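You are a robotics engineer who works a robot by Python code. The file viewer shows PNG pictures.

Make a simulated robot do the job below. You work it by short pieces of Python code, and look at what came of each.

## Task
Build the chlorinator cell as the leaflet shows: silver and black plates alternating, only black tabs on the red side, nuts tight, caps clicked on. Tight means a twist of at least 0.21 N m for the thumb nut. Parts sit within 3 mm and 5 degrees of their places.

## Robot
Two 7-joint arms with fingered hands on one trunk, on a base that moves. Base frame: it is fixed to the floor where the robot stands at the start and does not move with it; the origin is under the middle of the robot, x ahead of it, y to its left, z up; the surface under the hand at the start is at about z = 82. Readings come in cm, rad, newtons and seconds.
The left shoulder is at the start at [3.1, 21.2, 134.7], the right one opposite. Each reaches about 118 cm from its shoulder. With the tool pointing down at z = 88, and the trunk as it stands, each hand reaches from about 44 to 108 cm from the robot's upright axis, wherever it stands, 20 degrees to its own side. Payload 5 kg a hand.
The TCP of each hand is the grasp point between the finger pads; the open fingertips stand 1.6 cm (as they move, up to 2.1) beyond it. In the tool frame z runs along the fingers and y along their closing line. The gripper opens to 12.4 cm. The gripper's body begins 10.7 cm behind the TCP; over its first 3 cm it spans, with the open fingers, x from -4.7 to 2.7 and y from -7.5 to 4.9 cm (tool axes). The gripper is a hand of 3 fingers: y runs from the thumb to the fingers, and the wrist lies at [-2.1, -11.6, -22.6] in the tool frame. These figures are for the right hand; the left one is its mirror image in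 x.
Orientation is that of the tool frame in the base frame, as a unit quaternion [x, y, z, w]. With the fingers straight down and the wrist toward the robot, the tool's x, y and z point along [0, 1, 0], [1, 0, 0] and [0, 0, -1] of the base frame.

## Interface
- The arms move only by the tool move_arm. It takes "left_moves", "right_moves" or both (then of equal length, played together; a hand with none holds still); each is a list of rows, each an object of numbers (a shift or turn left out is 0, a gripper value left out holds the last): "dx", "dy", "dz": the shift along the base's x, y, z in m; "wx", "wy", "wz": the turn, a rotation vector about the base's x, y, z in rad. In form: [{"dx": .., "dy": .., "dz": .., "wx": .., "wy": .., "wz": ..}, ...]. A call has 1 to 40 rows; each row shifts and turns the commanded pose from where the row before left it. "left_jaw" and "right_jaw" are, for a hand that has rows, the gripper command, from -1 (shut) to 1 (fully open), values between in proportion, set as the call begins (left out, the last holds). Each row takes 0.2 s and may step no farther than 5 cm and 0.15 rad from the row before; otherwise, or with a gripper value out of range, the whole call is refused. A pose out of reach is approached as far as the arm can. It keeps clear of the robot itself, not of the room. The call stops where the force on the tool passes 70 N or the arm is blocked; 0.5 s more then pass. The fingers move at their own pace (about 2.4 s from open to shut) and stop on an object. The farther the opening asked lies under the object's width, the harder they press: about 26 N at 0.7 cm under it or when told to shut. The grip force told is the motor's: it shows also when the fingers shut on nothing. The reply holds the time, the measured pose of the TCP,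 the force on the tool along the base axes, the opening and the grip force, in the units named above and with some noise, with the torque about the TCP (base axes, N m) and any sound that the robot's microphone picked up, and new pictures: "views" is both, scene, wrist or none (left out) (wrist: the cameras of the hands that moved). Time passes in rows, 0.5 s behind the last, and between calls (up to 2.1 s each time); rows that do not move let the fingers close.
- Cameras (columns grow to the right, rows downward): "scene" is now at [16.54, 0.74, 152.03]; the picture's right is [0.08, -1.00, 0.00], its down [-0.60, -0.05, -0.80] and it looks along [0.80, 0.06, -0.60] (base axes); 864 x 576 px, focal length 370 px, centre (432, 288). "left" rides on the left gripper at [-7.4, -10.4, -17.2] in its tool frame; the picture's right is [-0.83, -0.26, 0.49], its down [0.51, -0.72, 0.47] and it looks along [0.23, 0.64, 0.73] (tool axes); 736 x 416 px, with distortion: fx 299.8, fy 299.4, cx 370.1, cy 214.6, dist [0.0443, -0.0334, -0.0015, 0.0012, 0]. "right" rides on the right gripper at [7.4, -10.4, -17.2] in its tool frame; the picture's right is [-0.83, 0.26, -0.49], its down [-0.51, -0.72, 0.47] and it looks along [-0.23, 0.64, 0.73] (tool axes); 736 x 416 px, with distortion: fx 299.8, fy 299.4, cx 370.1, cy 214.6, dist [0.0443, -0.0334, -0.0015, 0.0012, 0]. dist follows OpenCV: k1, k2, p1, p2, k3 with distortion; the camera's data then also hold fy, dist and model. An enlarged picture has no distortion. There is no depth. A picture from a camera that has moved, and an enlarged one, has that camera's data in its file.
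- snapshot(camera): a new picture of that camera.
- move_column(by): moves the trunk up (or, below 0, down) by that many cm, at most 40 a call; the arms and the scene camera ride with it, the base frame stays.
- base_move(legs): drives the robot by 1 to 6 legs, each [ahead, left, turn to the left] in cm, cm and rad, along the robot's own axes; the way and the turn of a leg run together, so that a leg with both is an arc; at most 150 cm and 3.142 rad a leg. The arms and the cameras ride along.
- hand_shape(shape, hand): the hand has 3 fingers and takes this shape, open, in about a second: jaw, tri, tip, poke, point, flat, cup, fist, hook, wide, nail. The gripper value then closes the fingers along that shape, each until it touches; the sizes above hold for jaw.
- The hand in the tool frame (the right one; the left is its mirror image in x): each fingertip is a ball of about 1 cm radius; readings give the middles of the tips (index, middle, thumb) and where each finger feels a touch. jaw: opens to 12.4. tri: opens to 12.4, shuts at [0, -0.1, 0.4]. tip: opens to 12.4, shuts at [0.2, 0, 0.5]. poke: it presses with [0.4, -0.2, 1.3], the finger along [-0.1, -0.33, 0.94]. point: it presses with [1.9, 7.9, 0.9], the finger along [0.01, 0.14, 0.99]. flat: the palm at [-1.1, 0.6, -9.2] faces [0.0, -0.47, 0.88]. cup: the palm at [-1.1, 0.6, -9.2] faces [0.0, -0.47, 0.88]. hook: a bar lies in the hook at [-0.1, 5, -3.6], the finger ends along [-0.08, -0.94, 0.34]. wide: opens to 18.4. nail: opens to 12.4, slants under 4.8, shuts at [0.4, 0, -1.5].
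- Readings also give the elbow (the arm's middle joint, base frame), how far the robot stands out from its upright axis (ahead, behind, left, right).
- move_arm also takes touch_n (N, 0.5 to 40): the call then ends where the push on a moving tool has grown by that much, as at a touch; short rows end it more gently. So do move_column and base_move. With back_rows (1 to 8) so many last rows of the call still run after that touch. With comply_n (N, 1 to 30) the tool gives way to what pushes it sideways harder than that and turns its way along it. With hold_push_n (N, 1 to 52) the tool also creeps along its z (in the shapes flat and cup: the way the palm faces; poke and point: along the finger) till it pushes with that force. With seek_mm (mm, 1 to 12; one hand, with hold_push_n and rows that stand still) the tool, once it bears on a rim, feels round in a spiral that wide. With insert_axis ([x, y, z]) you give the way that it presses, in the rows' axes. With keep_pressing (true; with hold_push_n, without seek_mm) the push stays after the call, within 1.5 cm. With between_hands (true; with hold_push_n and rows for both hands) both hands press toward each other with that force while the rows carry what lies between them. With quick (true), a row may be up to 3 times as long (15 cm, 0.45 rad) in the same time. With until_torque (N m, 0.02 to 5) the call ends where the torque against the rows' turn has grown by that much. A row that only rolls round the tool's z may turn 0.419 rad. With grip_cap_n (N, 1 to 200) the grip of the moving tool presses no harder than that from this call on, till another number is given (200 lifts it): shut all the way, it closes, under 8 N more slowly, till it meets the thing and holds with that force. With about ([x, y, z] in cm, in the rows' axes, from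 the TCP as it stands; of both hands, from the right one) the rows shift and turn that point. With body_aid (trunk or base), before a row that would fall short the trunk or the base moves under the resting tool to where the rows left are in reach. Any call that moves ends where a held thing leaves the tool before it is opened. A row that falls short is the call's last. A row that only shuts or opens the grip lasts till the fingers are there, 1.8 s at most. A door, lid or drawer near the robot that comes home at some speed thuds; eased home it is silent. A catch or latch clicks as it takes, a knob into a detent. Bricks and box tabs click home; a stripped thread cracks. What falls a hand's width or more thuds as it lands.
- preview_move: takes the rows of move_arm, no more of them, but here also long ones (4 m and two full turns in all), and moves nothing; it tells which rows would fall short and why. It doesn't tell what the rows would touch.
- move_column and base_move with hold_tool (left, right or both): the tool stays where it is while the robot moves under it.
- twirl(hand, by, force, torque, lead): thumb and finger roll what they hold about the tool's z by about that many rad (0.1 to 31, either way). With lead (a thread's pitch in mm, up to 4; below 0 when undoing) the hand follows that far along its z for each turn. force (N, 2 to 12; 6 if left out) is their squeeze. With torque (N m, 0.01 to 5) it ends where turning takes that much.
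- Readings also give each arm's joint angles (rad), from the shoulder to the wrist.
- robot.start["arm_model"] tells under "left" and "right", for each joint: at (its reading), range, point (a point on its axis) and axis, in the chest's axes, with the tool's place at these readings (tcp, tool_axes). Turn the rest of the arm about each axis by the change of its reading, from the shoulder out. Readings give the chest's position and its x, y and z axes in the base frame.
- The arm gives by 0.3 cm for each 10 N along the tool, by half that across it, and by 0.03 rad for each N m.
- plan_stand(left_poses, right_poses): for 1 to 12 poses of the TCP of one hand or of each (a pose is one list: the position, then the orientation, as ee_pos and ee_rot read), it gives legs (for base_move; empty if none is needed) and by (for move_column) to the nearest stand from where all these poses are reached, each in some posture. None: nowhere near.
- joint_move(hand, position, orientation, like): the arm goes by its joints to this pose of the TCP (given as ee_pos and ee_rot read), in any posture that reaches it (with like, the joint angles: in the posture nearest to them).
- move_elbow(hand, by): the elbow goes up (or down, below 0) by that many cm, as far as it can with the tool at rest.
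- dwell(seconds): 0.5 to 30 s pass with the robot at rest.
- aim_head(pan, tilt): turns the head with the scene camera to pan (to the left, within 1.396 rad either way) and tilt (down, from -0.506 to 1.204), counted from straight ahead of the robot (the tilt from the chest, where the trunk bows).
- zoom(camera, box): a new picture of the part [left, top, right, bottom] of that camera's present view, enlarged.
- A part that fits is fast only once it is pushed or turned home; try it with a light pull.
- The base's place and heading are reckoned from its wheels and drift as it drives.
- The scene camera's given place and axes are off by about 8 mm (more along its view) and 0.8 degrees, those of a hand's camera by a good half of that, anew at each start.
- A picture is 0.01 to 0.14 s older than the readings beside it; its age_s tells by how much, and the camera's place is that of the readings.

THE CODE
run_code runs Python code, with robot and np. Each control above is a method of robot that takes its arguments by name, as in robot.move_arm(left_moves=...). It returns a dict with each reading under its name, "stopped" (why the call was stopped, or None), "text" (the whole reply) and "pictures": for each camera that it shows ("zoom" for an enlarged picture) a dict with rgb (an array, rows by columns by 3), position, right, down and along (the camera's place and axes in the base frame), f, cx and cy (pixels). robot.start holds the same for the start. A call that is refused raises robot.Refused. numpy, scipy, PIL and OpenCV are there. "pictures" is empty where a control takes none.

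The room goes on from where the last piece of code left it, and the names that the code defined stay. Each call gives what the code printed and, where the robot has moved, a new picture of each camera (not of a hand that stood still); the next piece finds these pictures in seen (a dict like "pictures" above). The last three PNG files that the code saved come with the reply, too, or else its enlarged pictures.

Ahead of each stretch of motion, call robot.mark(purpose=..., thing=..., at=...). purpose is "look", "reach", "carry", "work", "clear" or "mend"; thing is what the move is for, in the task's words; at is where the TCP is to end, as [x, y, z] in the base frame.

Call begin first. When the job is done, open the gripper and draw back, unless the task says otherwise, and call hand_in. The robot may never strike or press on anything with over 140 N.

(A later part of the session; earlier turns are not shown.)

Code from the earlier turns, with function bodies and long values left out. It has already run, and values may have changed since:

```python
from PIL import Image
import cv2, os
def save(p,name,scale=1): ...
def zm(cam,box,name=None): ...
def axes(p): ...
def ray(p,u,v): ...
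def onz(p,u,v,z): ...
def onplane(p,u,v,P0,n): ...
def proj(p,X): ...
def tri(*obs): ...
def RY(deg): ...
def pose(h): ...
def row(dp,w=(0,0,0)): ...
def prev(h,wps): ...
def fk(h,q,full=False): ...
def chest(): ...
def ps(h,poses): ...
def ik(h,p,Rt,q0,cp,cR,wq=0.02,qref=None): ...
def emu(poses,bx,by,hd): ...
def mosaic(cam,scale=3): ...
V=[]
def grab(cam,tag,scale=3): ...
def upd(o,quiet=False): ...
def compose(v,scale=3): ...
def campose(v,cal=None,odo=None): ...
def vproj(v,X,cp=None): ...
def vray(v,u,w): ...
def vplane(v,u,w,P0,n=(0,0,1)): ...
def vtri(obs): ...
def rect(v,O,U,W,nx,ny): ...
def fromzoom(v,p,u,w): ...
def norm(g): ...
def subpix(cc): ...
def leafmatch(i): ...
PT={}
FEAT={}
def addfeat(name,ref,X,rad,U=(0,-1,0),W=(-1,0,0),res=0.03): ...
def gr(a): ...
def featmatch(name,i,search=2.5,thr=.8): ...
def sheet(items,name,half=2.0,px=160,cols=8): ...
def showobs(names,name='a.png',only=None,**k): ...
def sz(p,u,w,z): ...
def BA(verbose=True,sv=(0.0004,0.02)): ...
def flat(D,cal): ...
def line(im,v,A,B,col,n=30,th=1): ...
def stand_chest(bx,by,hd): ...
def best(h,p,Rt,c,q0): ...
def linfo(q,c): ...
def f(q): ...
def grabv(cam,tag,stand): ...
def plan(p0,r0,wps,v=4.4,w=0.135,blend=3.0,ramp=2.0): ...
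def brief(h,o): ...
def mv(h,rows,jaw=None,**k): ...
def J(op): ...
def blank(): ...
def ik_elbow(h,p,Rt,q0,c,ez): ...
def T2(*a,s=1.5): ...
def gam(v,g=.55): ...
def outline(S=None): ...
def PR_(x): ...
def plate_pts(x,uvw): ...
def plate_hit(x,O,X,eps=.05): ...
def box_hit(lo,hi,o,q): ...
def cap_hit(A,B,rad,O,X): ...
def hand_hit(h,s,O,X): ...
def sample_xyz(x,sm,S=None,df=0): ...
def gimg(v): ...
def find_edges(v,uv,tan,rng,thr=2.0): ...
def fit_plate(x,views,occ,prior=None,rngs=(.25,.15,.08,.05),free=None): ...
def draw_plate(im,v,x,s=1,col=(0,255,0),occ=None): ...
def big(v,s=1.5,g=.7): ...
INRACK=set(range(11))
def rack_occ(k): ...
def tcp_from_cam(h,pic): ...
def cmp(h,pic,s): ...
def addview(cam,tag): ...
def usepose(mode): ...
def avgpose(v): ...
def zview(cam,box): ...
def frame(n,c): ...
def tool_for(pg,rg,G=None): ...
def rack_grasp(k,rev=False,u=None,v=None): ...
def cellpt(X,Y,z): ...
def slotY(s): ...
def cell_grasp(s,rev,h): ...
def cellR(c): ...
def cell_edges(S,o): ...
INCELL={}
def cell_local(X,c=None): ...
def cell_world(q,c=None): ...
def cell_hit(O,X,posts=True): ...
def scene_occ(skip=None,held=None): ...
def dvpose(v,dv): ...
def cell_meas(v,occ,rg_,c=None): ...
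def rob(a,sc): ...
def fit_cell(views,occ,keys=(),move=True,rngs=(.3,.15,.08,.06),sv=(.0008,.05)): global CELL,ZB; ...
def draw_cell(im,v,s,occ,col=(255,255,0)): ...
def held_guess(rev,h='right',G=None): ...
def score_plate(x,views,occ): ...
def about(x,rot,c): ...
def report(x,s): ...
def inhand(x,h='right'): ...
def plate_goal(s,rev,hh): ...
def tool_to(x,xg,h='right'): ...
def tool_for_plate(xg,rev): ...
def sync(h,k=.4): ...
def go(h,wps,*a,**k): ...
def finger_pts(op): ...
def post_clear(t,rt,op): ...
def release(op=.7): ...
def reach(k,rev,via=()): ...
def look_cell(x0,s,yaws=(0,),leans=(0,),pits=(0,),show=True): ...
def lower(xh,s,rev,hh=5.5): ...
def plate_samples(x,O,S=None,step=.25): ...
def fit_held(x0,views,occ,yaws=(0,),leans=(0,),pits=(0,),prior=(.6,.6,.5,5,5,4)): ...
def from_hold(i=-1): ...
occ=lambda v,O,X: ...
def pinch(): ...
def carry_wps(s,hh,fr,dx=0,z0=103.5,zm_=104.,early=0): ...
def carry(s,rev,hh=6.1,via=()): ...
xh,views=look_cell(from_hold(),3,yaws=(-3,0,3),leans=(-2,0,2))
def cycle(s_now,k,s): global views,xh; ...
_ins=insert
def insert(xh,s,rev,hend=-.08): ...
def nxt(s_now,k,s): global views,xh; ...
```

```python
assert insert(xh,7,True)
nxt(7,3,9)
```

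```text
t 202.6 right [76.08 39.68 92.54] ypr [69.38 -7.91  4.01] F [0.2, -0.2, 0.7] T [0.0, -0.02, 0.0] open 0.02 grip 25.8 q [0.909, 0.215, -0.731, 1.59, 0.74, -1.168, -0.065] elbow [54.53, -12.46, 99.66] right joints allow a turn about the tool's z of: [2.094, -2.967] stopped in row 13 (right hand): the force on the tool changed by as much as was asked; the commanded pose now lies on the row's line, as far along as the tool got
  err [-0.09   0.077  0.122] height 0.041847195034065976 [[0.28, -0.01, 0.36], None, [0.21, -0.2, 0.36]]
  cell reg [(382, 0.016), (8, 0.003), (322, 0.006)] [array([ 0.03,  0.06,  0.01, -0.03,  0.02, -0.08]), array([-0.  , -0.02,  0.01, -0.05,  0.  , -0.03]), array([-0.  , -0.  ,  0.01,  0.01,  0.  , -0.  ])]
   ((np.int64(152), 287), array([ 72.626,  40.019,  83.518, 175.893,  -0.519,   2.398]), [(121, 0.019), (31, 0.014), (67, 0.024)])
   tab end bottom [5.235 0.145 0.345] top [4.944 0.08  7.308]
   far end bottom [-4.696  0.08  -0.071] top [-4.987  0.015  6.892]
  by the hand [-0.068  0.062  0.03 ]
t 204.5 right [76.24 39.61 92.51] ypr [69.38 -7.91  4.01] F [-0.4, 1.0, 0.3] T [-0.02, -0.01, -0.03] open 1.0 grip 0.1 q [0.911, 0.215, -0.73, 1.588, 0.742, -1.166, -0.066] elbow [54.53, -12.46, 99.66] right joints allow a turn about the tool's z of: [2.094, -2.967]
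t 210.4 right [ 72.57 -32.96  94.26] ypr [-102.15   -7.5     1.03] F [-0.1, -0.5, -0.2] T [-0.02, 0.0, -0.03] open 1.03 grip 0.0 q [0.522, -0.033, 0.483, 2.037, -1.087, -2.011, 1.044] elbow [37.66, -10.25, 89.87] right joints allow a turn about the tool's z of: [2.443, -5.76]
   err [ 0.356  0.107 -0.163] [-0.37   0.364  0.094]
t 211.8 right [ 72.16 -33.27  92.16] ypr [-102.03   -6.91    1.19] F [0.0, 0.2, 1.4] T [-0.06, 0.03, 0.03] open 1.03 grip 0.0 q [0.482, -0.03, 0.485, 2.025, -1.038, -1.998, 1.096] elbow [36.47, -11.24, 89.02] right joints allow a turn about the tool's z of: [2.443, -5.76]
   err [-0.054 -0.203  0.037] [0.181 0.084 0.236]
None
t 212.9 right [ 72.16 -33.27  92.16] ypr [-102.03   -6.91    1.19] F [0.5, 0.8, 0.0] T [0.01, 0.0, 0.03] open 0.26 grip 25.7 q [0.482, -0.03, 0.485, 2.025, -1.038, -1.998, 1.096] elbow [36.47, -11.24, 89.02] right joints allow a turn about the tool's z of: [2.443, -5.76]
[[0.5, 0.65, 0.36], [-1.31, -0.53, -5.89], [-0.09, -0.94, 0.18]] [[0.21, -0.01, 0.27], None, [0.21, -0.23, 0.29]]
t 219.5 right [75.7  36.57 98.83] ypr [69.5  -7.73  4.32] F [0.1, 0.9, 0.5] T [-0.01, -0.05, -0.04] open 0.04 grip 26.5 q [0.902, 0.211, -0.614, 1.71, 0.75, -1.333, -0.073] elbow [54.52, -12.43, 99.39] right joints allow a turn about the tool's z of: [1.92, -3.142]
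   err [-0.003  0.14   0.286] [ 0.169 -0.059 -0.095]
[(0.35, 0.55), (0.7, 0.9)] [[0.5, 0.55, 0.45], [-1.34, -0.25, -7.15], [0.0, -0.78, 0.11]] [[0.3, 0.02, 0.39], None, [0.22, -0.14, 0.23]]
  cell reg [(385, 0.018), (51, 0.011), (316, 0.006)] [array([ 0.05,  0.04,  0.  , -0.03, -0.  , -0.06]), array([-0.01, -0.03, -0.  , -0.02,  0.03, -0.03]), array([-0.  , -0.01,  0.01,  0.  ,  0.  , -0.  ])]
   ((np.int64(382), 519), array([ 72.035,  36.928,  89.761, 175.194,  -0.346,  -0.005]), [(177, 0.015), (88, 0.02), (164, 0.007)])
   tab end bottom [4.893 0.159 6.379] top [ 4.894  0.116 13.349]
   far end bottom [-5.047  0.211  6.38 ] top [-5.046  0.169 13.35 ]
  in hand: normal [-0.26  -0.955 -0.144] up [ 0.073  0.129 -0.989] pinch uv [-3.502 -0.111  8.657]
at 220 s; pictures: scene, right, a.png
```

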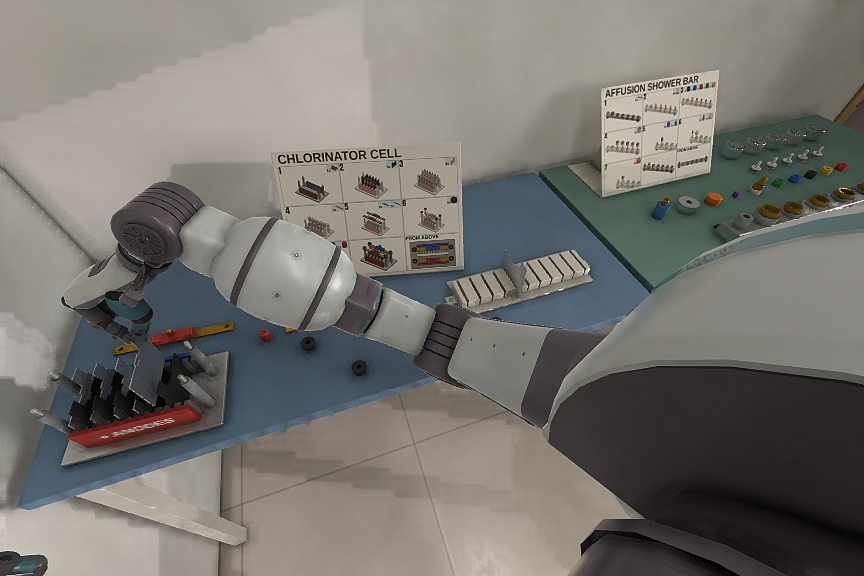

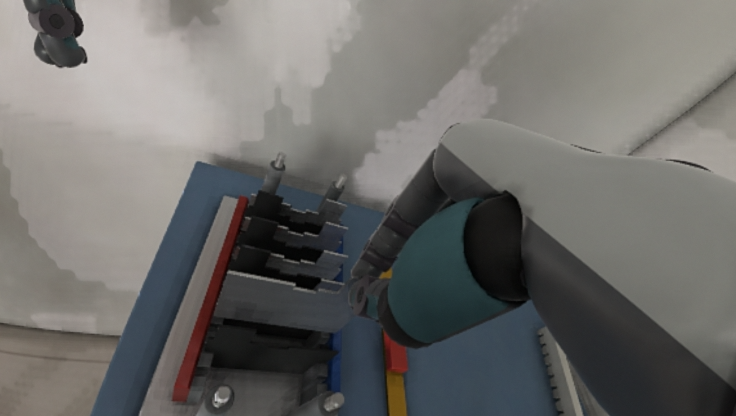

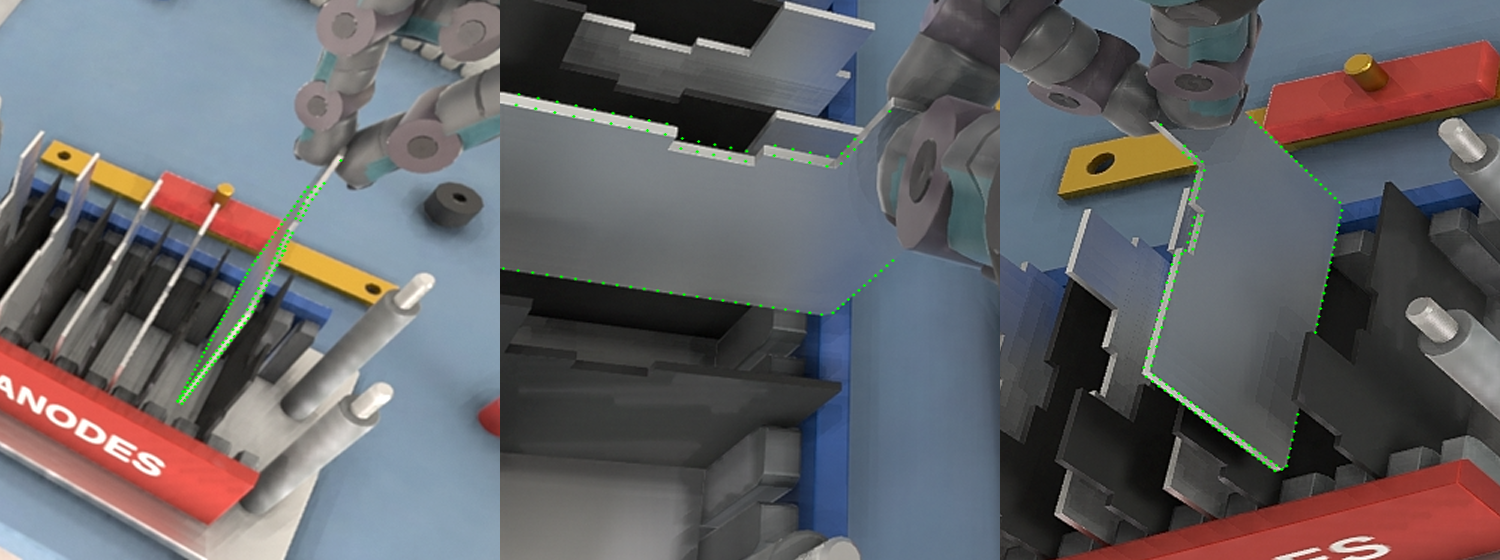

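```python
assert insert(xh,9,True)
nxt(9,4,11)
print([(hh,[round(post_clear(*tool_for_plate(plate_goal(11,True,hh),True),op),2) for op in(-.5,.6)]) for hh in(1.5,2,2.4,2.8,3.2)])
```

```text
t 222.7 right [75.72 36.41 92.36] ypr [69.64 -7.04  4.3 ] F [-0.1, -0.8, -0.2] T [-0.02, -0.02, -0.01] open 0.03 grip 26.0 q [0.845, 0.216, -0.637, 1.648, 0.731, -1.239, -0.126] elbow [52.56, -13.53, 97.74] right joints allow a turn about the tool's z of: [2.094, -2.967]
  err [-0.047 -0.044 -0.011] height -0.09091651708978077 [[0.32, 0.13, 0.38], None, [0.35, -0.19, 0.24]]
  cell reg [(374, 0.017), (56, 0.01), (317, 0.007)] [array([ 0.02,  0.04,  0.01, -0.02,  0.01, -0.07]), array([0.02, 0.  , 0.02, 0.03, 0.01, 0.02]), array([ 0.  , -0.  ,  0.  ,  0.01,  0.01, -0.01])]
   ((np.int64(175), 245), array([ 72.119,  36.731,  83.372, 174.893,   0.278,  -0.172]), [(98, 0.012), (44, 0.016), (63, 0.009)])
   tab end bottom [ 4.992 -0.057 -0.025] top [ 5.014 -0.023  6.945]
   far end bottom [-4.947  0.048  0.005] top [-4.926  0.082  6.975]
  by the hand [-0.071 -0.088 -0.079]
t 224.0 right [75.89 36.4  92.24] ypr [69.64 -7.04  4.3 ] F [-0.7, -0.1, -0.3] T [0.01, 0.01, 0.02] open 0.91 grip 0.0 q [0.843, 0.216, -0.637, 1.648, 0.731, -1.239, -0.126] elbow [52.56, -13.53, 97.74] right joints allow a turn about the tool's z of: [2.094, -2.967]
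t 229.9 right [ 71.84 -36.13  94.29] ypr [-102.27   -6.76    1.42] F [-0.1, -0.7, 0.5] T [0.02, 0.01, -0.02] open 0.61 grip 0.1 q [0.518, -0.024, 0.552, 2.047, -1.056, -1.972, 1.011] elbow [37.88, -11.12, 89.79] right joints allow a turn about the tool's z of: [2.618, -5.585]
   err [-0.281  0.026 -0.133] [ 0.272 -0.17   0.024]
t 231.4 right [ 72.15 -35.99  92.24] ypr [-102.27   -6.91    1.21] F [0.1, 0.1, -0.1] T [-0.01, -0.02, 0.02] open 0.61 grip 0.1 q [0.492, -0.016, 0.539, 2.016, -1.021, -1.963, 1.066] elbow [36.72, -11.79, 89.47] right joints allow a turn about the tool's z of: [2.618, -5.585]
   err [0.029 0.166 0.117] [ 0.175  0.069 -0.003]
None
t 232.4 right [ 72.15 -36.04  92.19] ypr [-102.27   -6.91    1.21] F [-0.6, 0.5, 0.2] T [-0.04, 0.03, -0.04] open 0.0 grip 26.3 q [0.492, -0.016, 0.539, 2.016, -1.021, -1.963, 1.066] elbow [36.72, -11.79, 89.47] right joints allow a turn about the tool's z of: [2.618, -5.585]
[[0.47, 0.64, 0.53], [-1.36, -0.53, -6.02], [0.02, -0.87, 0.28]] [[0.35, -0.04, 0.46], None, [0.12, -0.09, 0.4]]
t 239.1 right [75.55 33.26 98.38] ypr [69.49 -8.02  4.02] F [0.9, -0.3, -1.3] T [0.0, -0.03, -0.01] open 0.0 grip 26.3 q [0.836, 0.216, -0.534, 1.768, 0.737, -1.377, -0.124] elbow [52.52, -14.02, 97.44] right joints allow a turn about the tool's z of: [1.92, -3.142]
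   err [ 0.064  0.035 -0.203] [ 0.14  -0.23   0.249]
[(0.35, 0.55), (0.7, 0.9)] [[0.49, 0.62, 0.51], [-1.29, -0.22, -7.09], [-0.01, -0.79, 0.27]] [[0.28, 0.06, 0.36], None, [0.25, -0.05, 0.44]]
  cell reg [(369, 0.017), (58, 0.01), (312, 0.007)] [array([ 0.02,  0.06,  0.01, -0.03,  0.02, -0.08]), array([ 0.03, -0.01,  0.01, -0.01,  0.04,  0.03]), array([ 0.01,  0.  ,  0.01, -0.01,  0.01,  0.  ])]
   ((np.int64(360), 509), array([ 72.089,  33.888,  89.321, 174.092,  -1.173,  -0.313]), [(166, 0.01), (79, 0.023), (169, 0.006)])
   tab end bottom [5.185 0.237 5.912] top [ 5.22   0.094 12.881]
   far end bottom [-4.752  0.479  5.966] top [-4.717  0.336 12.935]
  in hand: normal [-0.243 -0.961 -0.132] up [ 0.059  0.121 -0.991] pinch uv [-3.281 -0.016  8.666]
[(1.5, [np.float64(-0.4), np.float64(-0.74)]), (2, [np.float64(-0.1), np.float64(-0.48)]), (2.4, [np.float64(0.15), np.float64(-0.27)]), (2.8, [np.float64(0.4), np.float64(-0.05)]), (3.2, [np.float64(0.64), np.float64(0.18)])]
at 239 s; pictures: scene, right, a.png
```

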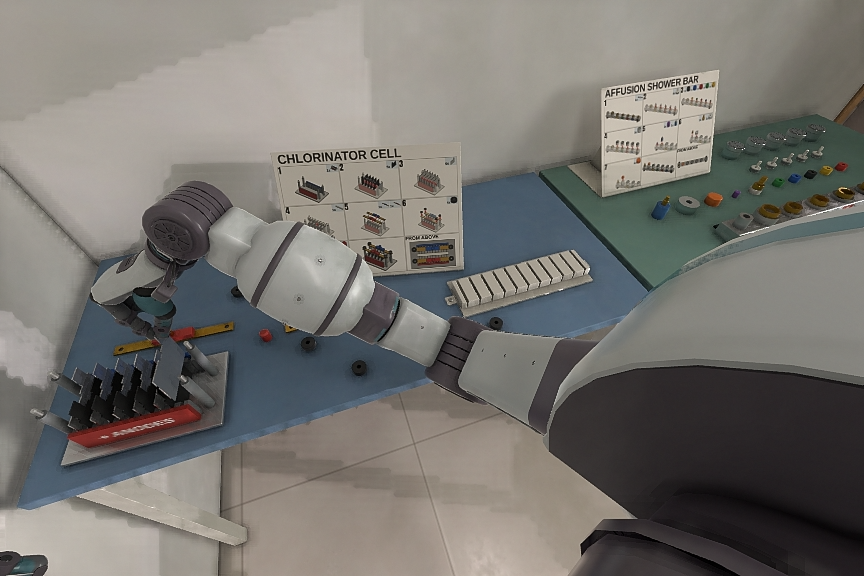

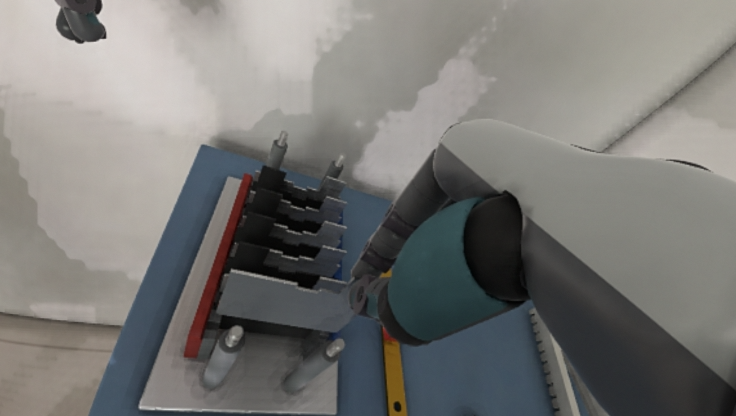

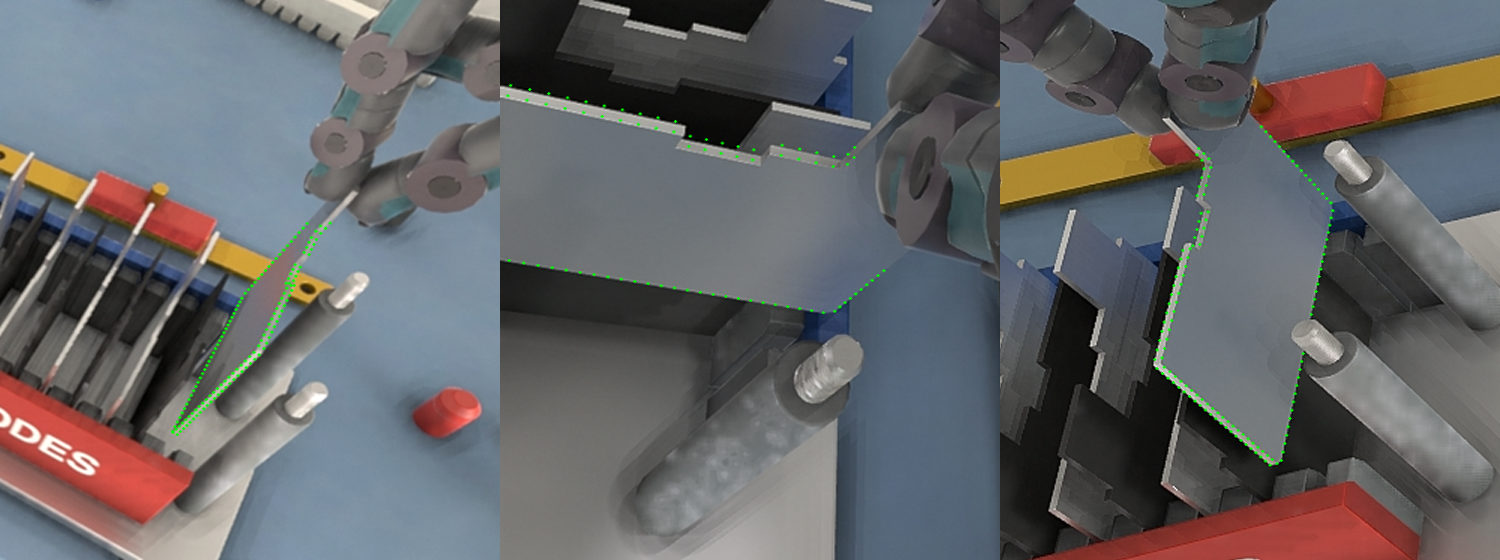

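```python
assert insert(xh,11,True,hend=2.5)
release(.5);INCELL[11]=plate_goal(11,True,0)
x,views=look_cell(plate_goal(11,True,0),11)
```

```text
t 241.1 right [75.5  33.18 95.07] ypr [70.74 -7.06  3.64] F [0.2, 0.1, -0.6] T [-0.01, -0.01, -0.02] open 0.0 grip 25.9 q [0.808, 0.223, -0.553, 1.737, 0.737, -1.335, -0.168] elbow [51.38, -14.54, 97.1] right joints allow a turn about the tool's z of: [2.094, -3.142]
  err [ 0.215 -0.014  0.107] height 2.6066097852475423 [[0.37, 0.07, 0.36], None, [0.3, -0.17, 0.4]]
  cell reg [(370, 0.019), (65, 0.008), (314, 0.008)] [array([ 0.03,  0.03,  0.01, -0.02,  0.  , -0.08]), array([ 0.03, -0.02,  0.03, -0.06,  0.04,  0.02]), array([ 0.  ,  0.  ,  0.01, -0.01,  0.01,  0.01])]
   ((np.int64(320), 419), array([ 71.87 ,  33.582,  85.838, 175.126,  -0.319,  -0.045]), [(138, 0.014), (84, 0.005), (131, 0.005)])
   tab end bottom [4.991 0.004 2.453] top [ 4.996 -0.034  9.422]
   far end bottom [-4.949  0.068  2.46 ] top [-4.943  0.03   9.43 ]
  by the hand [0.185 0.039 2.618]
t 242.4 right [75.51 33.2  95.1 ] ypr [70.62 -7.06  3.65] F [0.6, 0.0, 0.8] T [-0.01, -0.02, -0.01] open 0.61 grip 0.0 q [0.808, 0.223, -0.553, 1.737, 0.737, -1.335, -0.168] elbow [51.38, -14.54, 97.1] right joints allow a turn about the tool's z of: [2.094, -3.142]
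  cell reg [(382, 0.018), (66, 0.008), (306, 0.008)] [array([ 0.04,  0.04, -0.  , -0.03,  0.  , -0.08]), array([ 0.02, -0.02,  0.02, -0.05,  0.04,  0.  ]), array([ 0.  ,  0.  ,  0.  , -0.  ,  0.01,  0.01])]
   ((np.int64(324), 397), array([ 71.872,  33.554,  83.315, 175.066,  -0.071,   0.054]), [(137, 0.012), (91, 0.006), (118, 0.005)])
   tab end bottom [ 4.996 -0.029 -0.062] top [ 4.989 -0.037  6.908]
   far end bottom [-4.944  0.046 -0.071] top [-4.951  0.037  6.899]
at 242 s; pictures: scene, right, a.png
```

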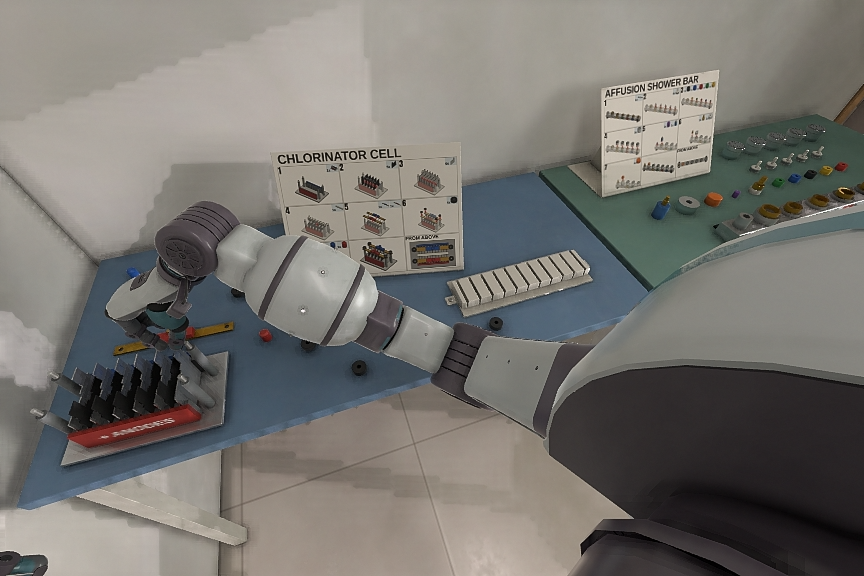

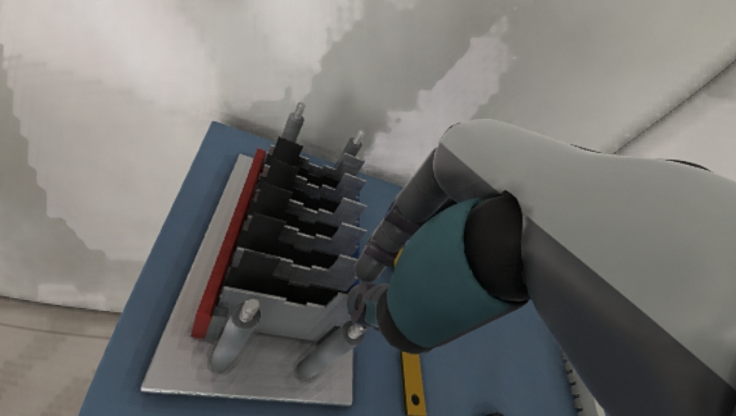

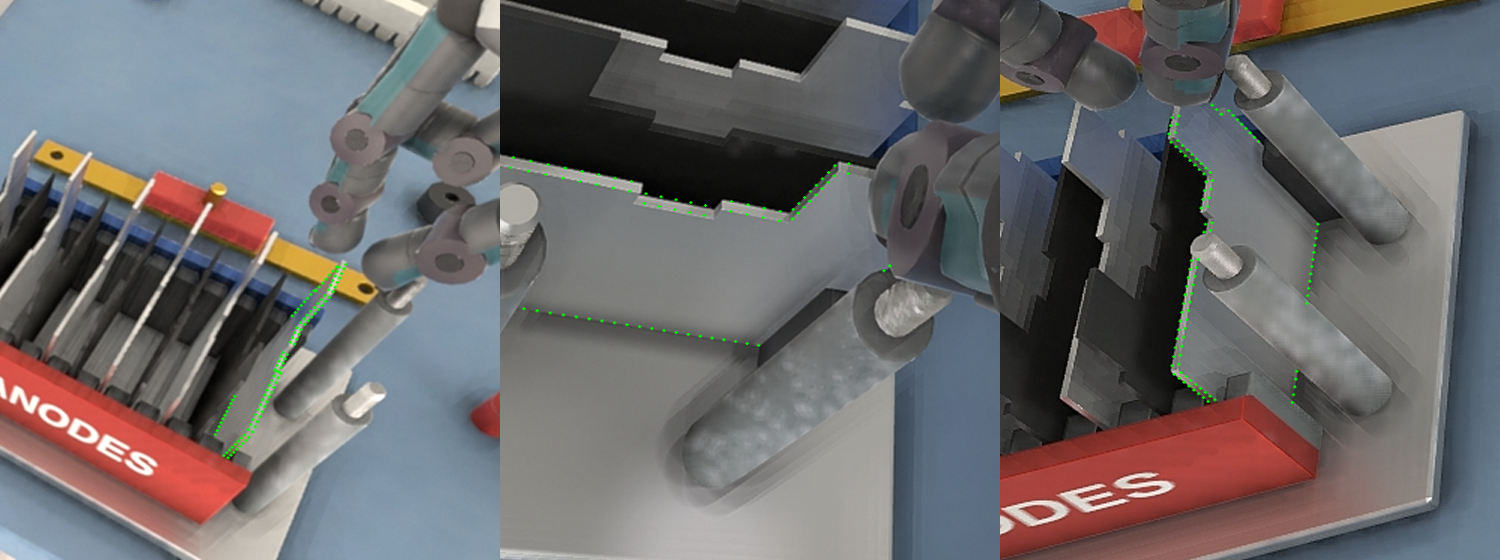

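```python
def crop(v,X,half,px=500,g=.9):
    cp_=campose(v);uv=vproj(v,X);d=(np.array(X)-cp_[0])@cp_[1][:,2];k=px/2/(half/d*v['f'])
    w={a:b for a,b in v.items() if a not in('g','rgb')};M=np.array([[k,0,px/2-k*uv[0]],[0,k,px/2-k*uv[1]]])
    w['rgb']=cv2.warpAffine(v['rgb'],M,(px,px),flags=cv2.INTER_CUBIC);w['f']=v['f']*k;w['cx']=v['cx']*k+M[0,2];w['cy']=v['cy']*k+M[1,2];return w
def zat(cam,X,half):
    """sharp picture around a point"""
    pic=robot.snapshot(camera=cam)['pictures'][cam];uv=proj(pic,X)[0];d=(np.array(X)-pic['position'])@pic['along'];a=max(half/d*pic['f'],30);H,W=pic['rgb'].shape[:2]
    return zview(cam,[max(0,uv[0]-a),max(0,uv[1]-a*H/W),min(W,uv[0]+a),min(H,uv[1]+a*H/W)])
XC=np.array([116.5,33,83.7])
c1=zat('left',XC,12);c2=zat('scene',XC,12);c3=zat('right',XC,14)
save(c1,'a.png',1.5);save(c2,'b.png',1.2);c4=crop(V[10],XC,13,700);save(c4,'c.png')
```

```text
at 242 s; pictures: a.png, b.png, c.png
```

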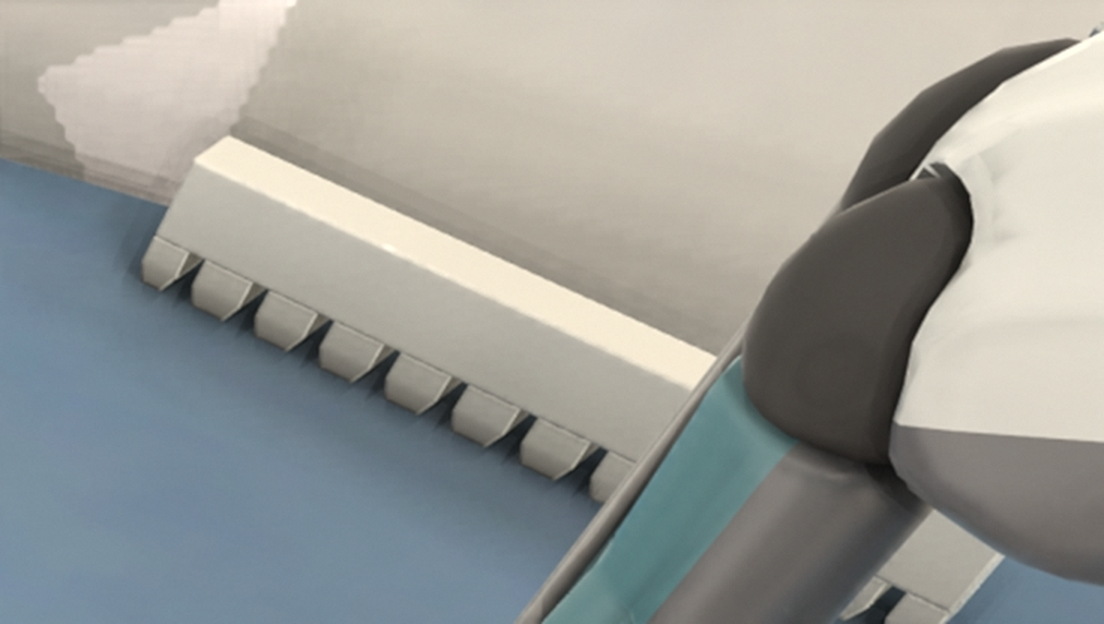

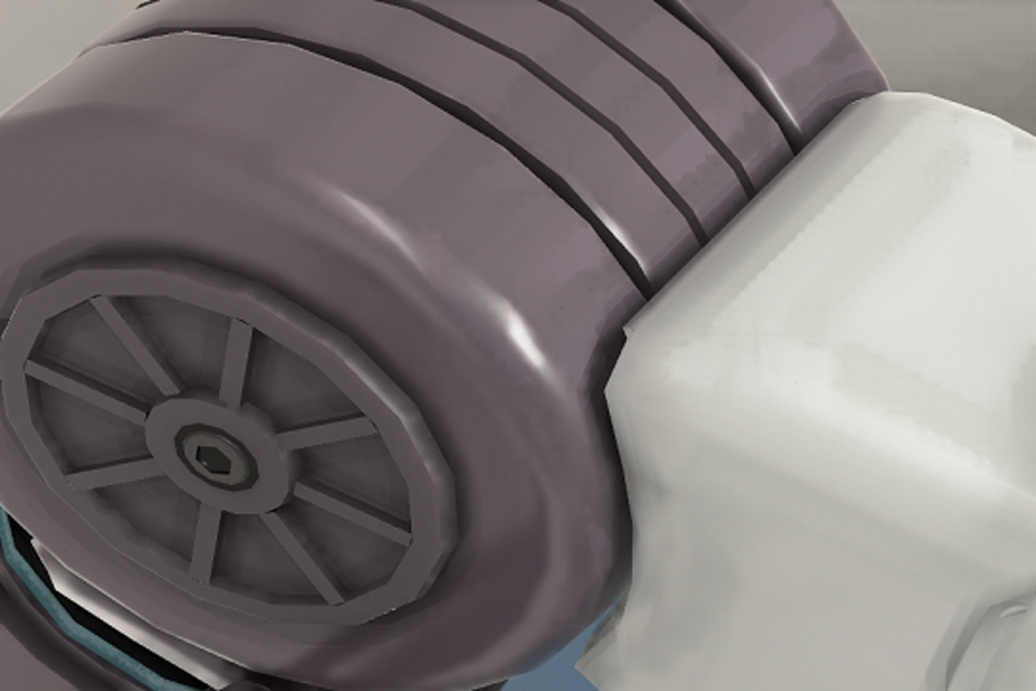

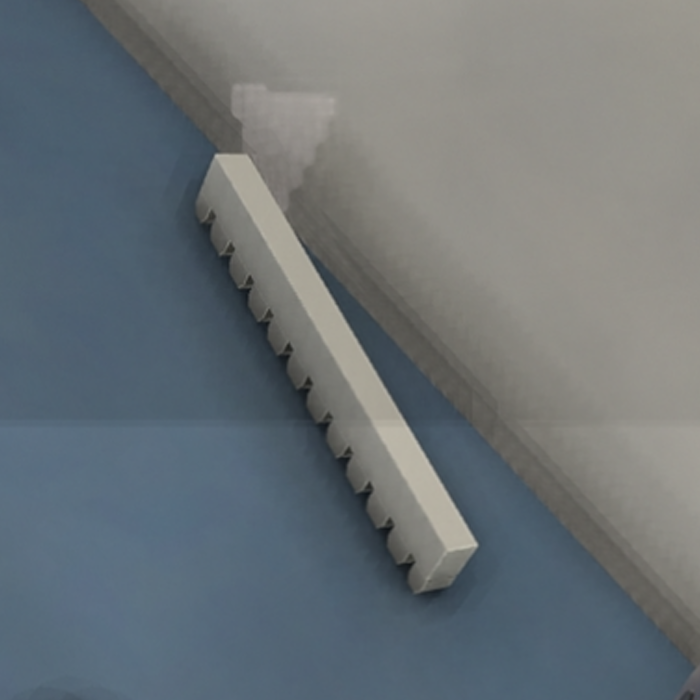

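```python
c5=crop(V[17],XC,12,700);c6=crop(V[7],XC,12,700)
Image.fromarray(np.hstack([c5['rgb'],c6['rgb']])).save('a.png')
cr=[crop(V[i],X,h,350) for X,h in(((75.1,11.9,83.5),2.6),((82,20.6,83.5),2.6),((81.3,4.4,83.5),4.5),((113.7,50.5,83.5),2.6)) for i in(17,7,10)]
Image.fromarray(np.vstack([np.hstack([c['rgb'] for c in cr[i::3]]) for i in range(3)])).save('b.png')
```

```text
at 242 s; pictures: a.png, b.png
```

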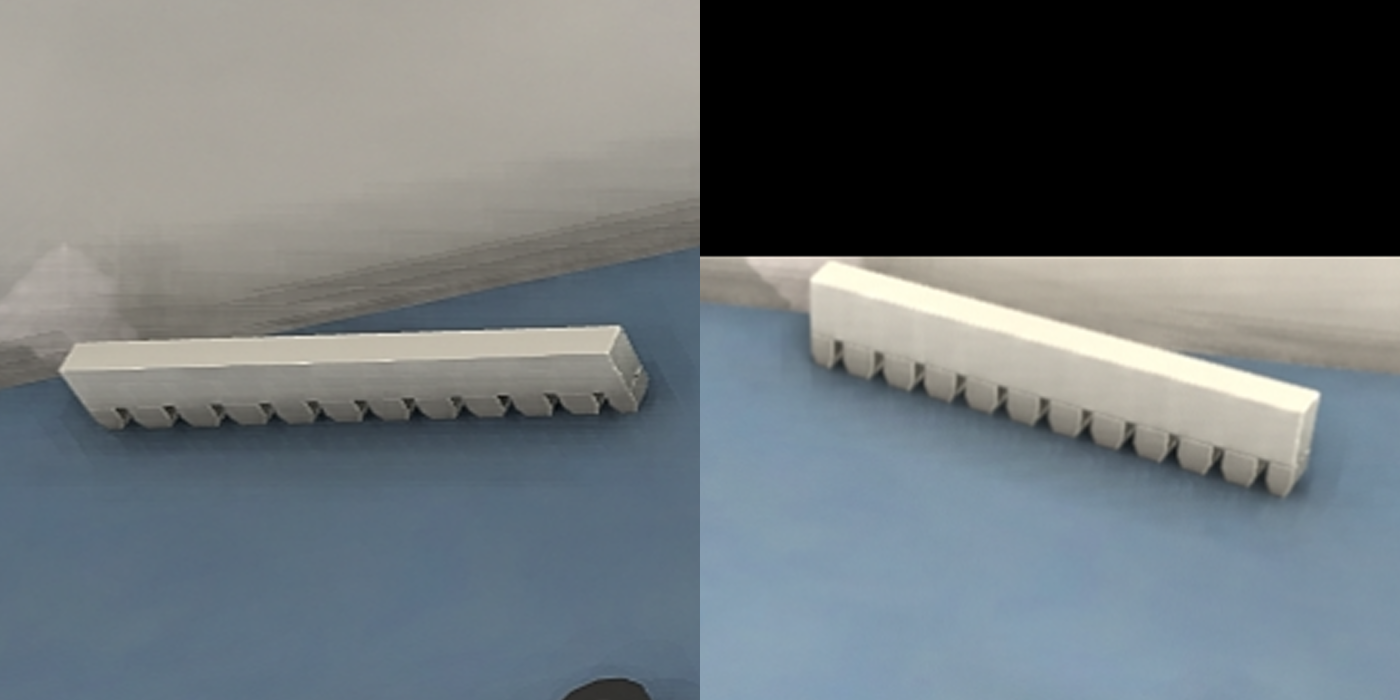

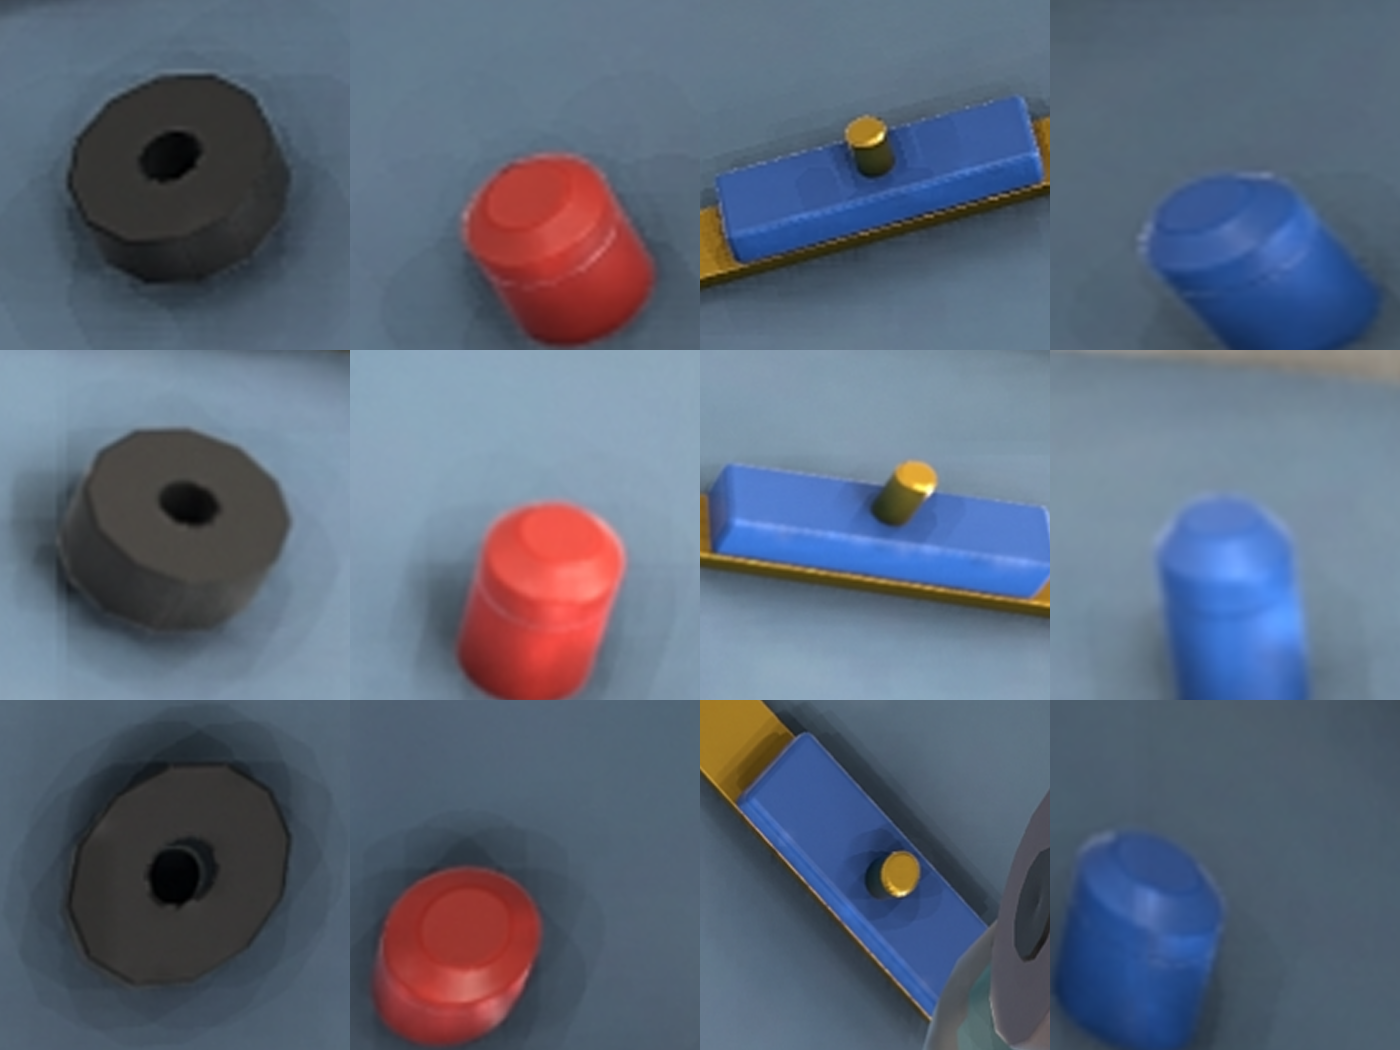

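```python
cb=dict(LN=vtri([(c4,215,153),(c5,61,371),(c6,112,280)]),LF=vtri([(c4,246,153),(c5,78,343),(c6,131,262)]),RN=vtri([(c4,446,552),(c5,609,353),(c6,601,412)]),RF=vtri([(c4,477,544),(c5,621,326),(c6,620,392)]),
  RNb=vtri([(c4,424,586),(c5,630,393),(c6,596,468)]),Rtooth=vtri([(c4,418,593),(c5,637,411),(c6,586,497)]))
for k,v in cb.items(): print(k,v)
T4=np.array([cb[k][0] for k in('LN','LF','RN','RF')]);d=T4[0]+T4[1]-T4[2]-T4[3];print(T4.mean(0),np.linalg.norm(d)/2,np.degrees(np.arctan2(-d[0],d[1])),np.linalg.norm(T4[0]-T4[1]),np.linalg.norm(T4[2]-T4[3]))
print('table back edge',vplane(c5,300,331,82.35),vplane(c5,695,249,82.35),vplane(c4,90,10,82.35),vplane(c4,690,655,82.35))
# wall corner line, from two views
print('red cap top',vtri([(cr[3],181,197),(cr[4],207,184),(cr[5],115,227)]),'blue cap top',vtri([(cr[9],149,203),(cr[10],168,171),(cr[11],104,169)]))
print('stud top',vtri([(cr[6],166,131),(cr[7],216,128),(cr[8],199,173)]),'stud foot',vtri([(cr[6],175,160),(cr[7],193,158),(cr[8],187,180)]))
print('block corner',vtri([(cr[6],18,174),(cr[7],31,115),(cr[8],106,33)]),vtri([(cr[6],25,223),(cr[7],20,162),(cr[8],46,96)]),vtri([(cr[6],38,262),(cr[7],14,202),(cr[8],40,107)]))
zc=84.75
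print('cap r',np.linalg.norm(vplane(cr[4],134,215,84.6)-vplane(cr[4],275,218,84.6))/2,'nut r',np.linalg.norm(vplane(cr[0],70,165,83.96)-vplane(cr[0],272,140,83.96))/2,'nut side',vtri([(cr[0],148,283),(cr[1],160,281)]))
print({k:PT[k] for k in FEAT})
w1=crop(V[10],(121,60,92),22,600);w2=crop(V[17],(121,60,92),22,600);Image.fromarray(np.hstack([w1['rgb'],w2['rgb']])).save('a.png')
```

```text
LN (array([117.088,  41.441,  85.001]), [0.07, 0.02, 0.05])
LF (array([118.338,  41.013,  85.034]), [0.08, 0.02, 0.05])
RN (array([111.536,  24.286,  84.957]), [0.04, 0.03, 0.05])
RF (array([112.77 ,  23.835,  85.029]), [0.05, 0.03, 0.02])
RNb (array([111.092,  24.143,  83.461]), [0.06, 0.02, 0.04])
Rtooth (array([111.799,  24.351,  82.151]), [0.05, 0.06, 0.04])
[114.933  32.644  85.005] 18.044381061863447 -17.94729799876191 1.3213737521127722 1.3161145627960436
table back edge [120.02   35.302  82.35 ] [119.712  22.051  82.35 ] [120.771  51.044  82.35 ] [120.05   16.255  82.35 ]
red cap top (array([80.649, 20.285, 84.637]), [0.05, 0.04, 0.03]) blue cap top (array([111.581,  49.865,  84.663]), [0.06, 0.01, 0.05])
stud top (array([81.252,  4.295, 85.293]), [0.03, 0.02, 0.03]) stud foot (array([81.24 ,  4.266, 84.183]), [0.03, 0.04, 0.05])
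block corner (array([82.306,  8.155, 83.996]), [0.04, 0.05, 0.07]) (array([80.427,  8.35 , 84.119]), [0.21, 0.2, 0.17]) (array([80.29 ,  8.17 , 82.859]), [0.05, 0.03, 0.08])
cap r 1.0009704866857685 nut r 1.4651316486051627 nut side (array([72.748, 12.404, 84.125]), [0.15, 0.15])
{'bB1': array([81.43 , 14.873, 82.713]), 'bB2': array([81.07 , -6.217, 82.709]), 'bR1': array([88.273, 49.452, 82.708]), 'bR2': array([86.605, 28.365, 82.713]), 'n2': array([75.124, 11.857, 83.952]), 'n3': array([65.746,  3.081, 83.942]), 'n1': array([95.804, 25.353, 83.954]), 'n4': array([ 65.702, -27.76 ,  83.941]), 'bolt': array([ 76.15 , -21.141,  82.661])}
at 242 s; pictures: a.png
```

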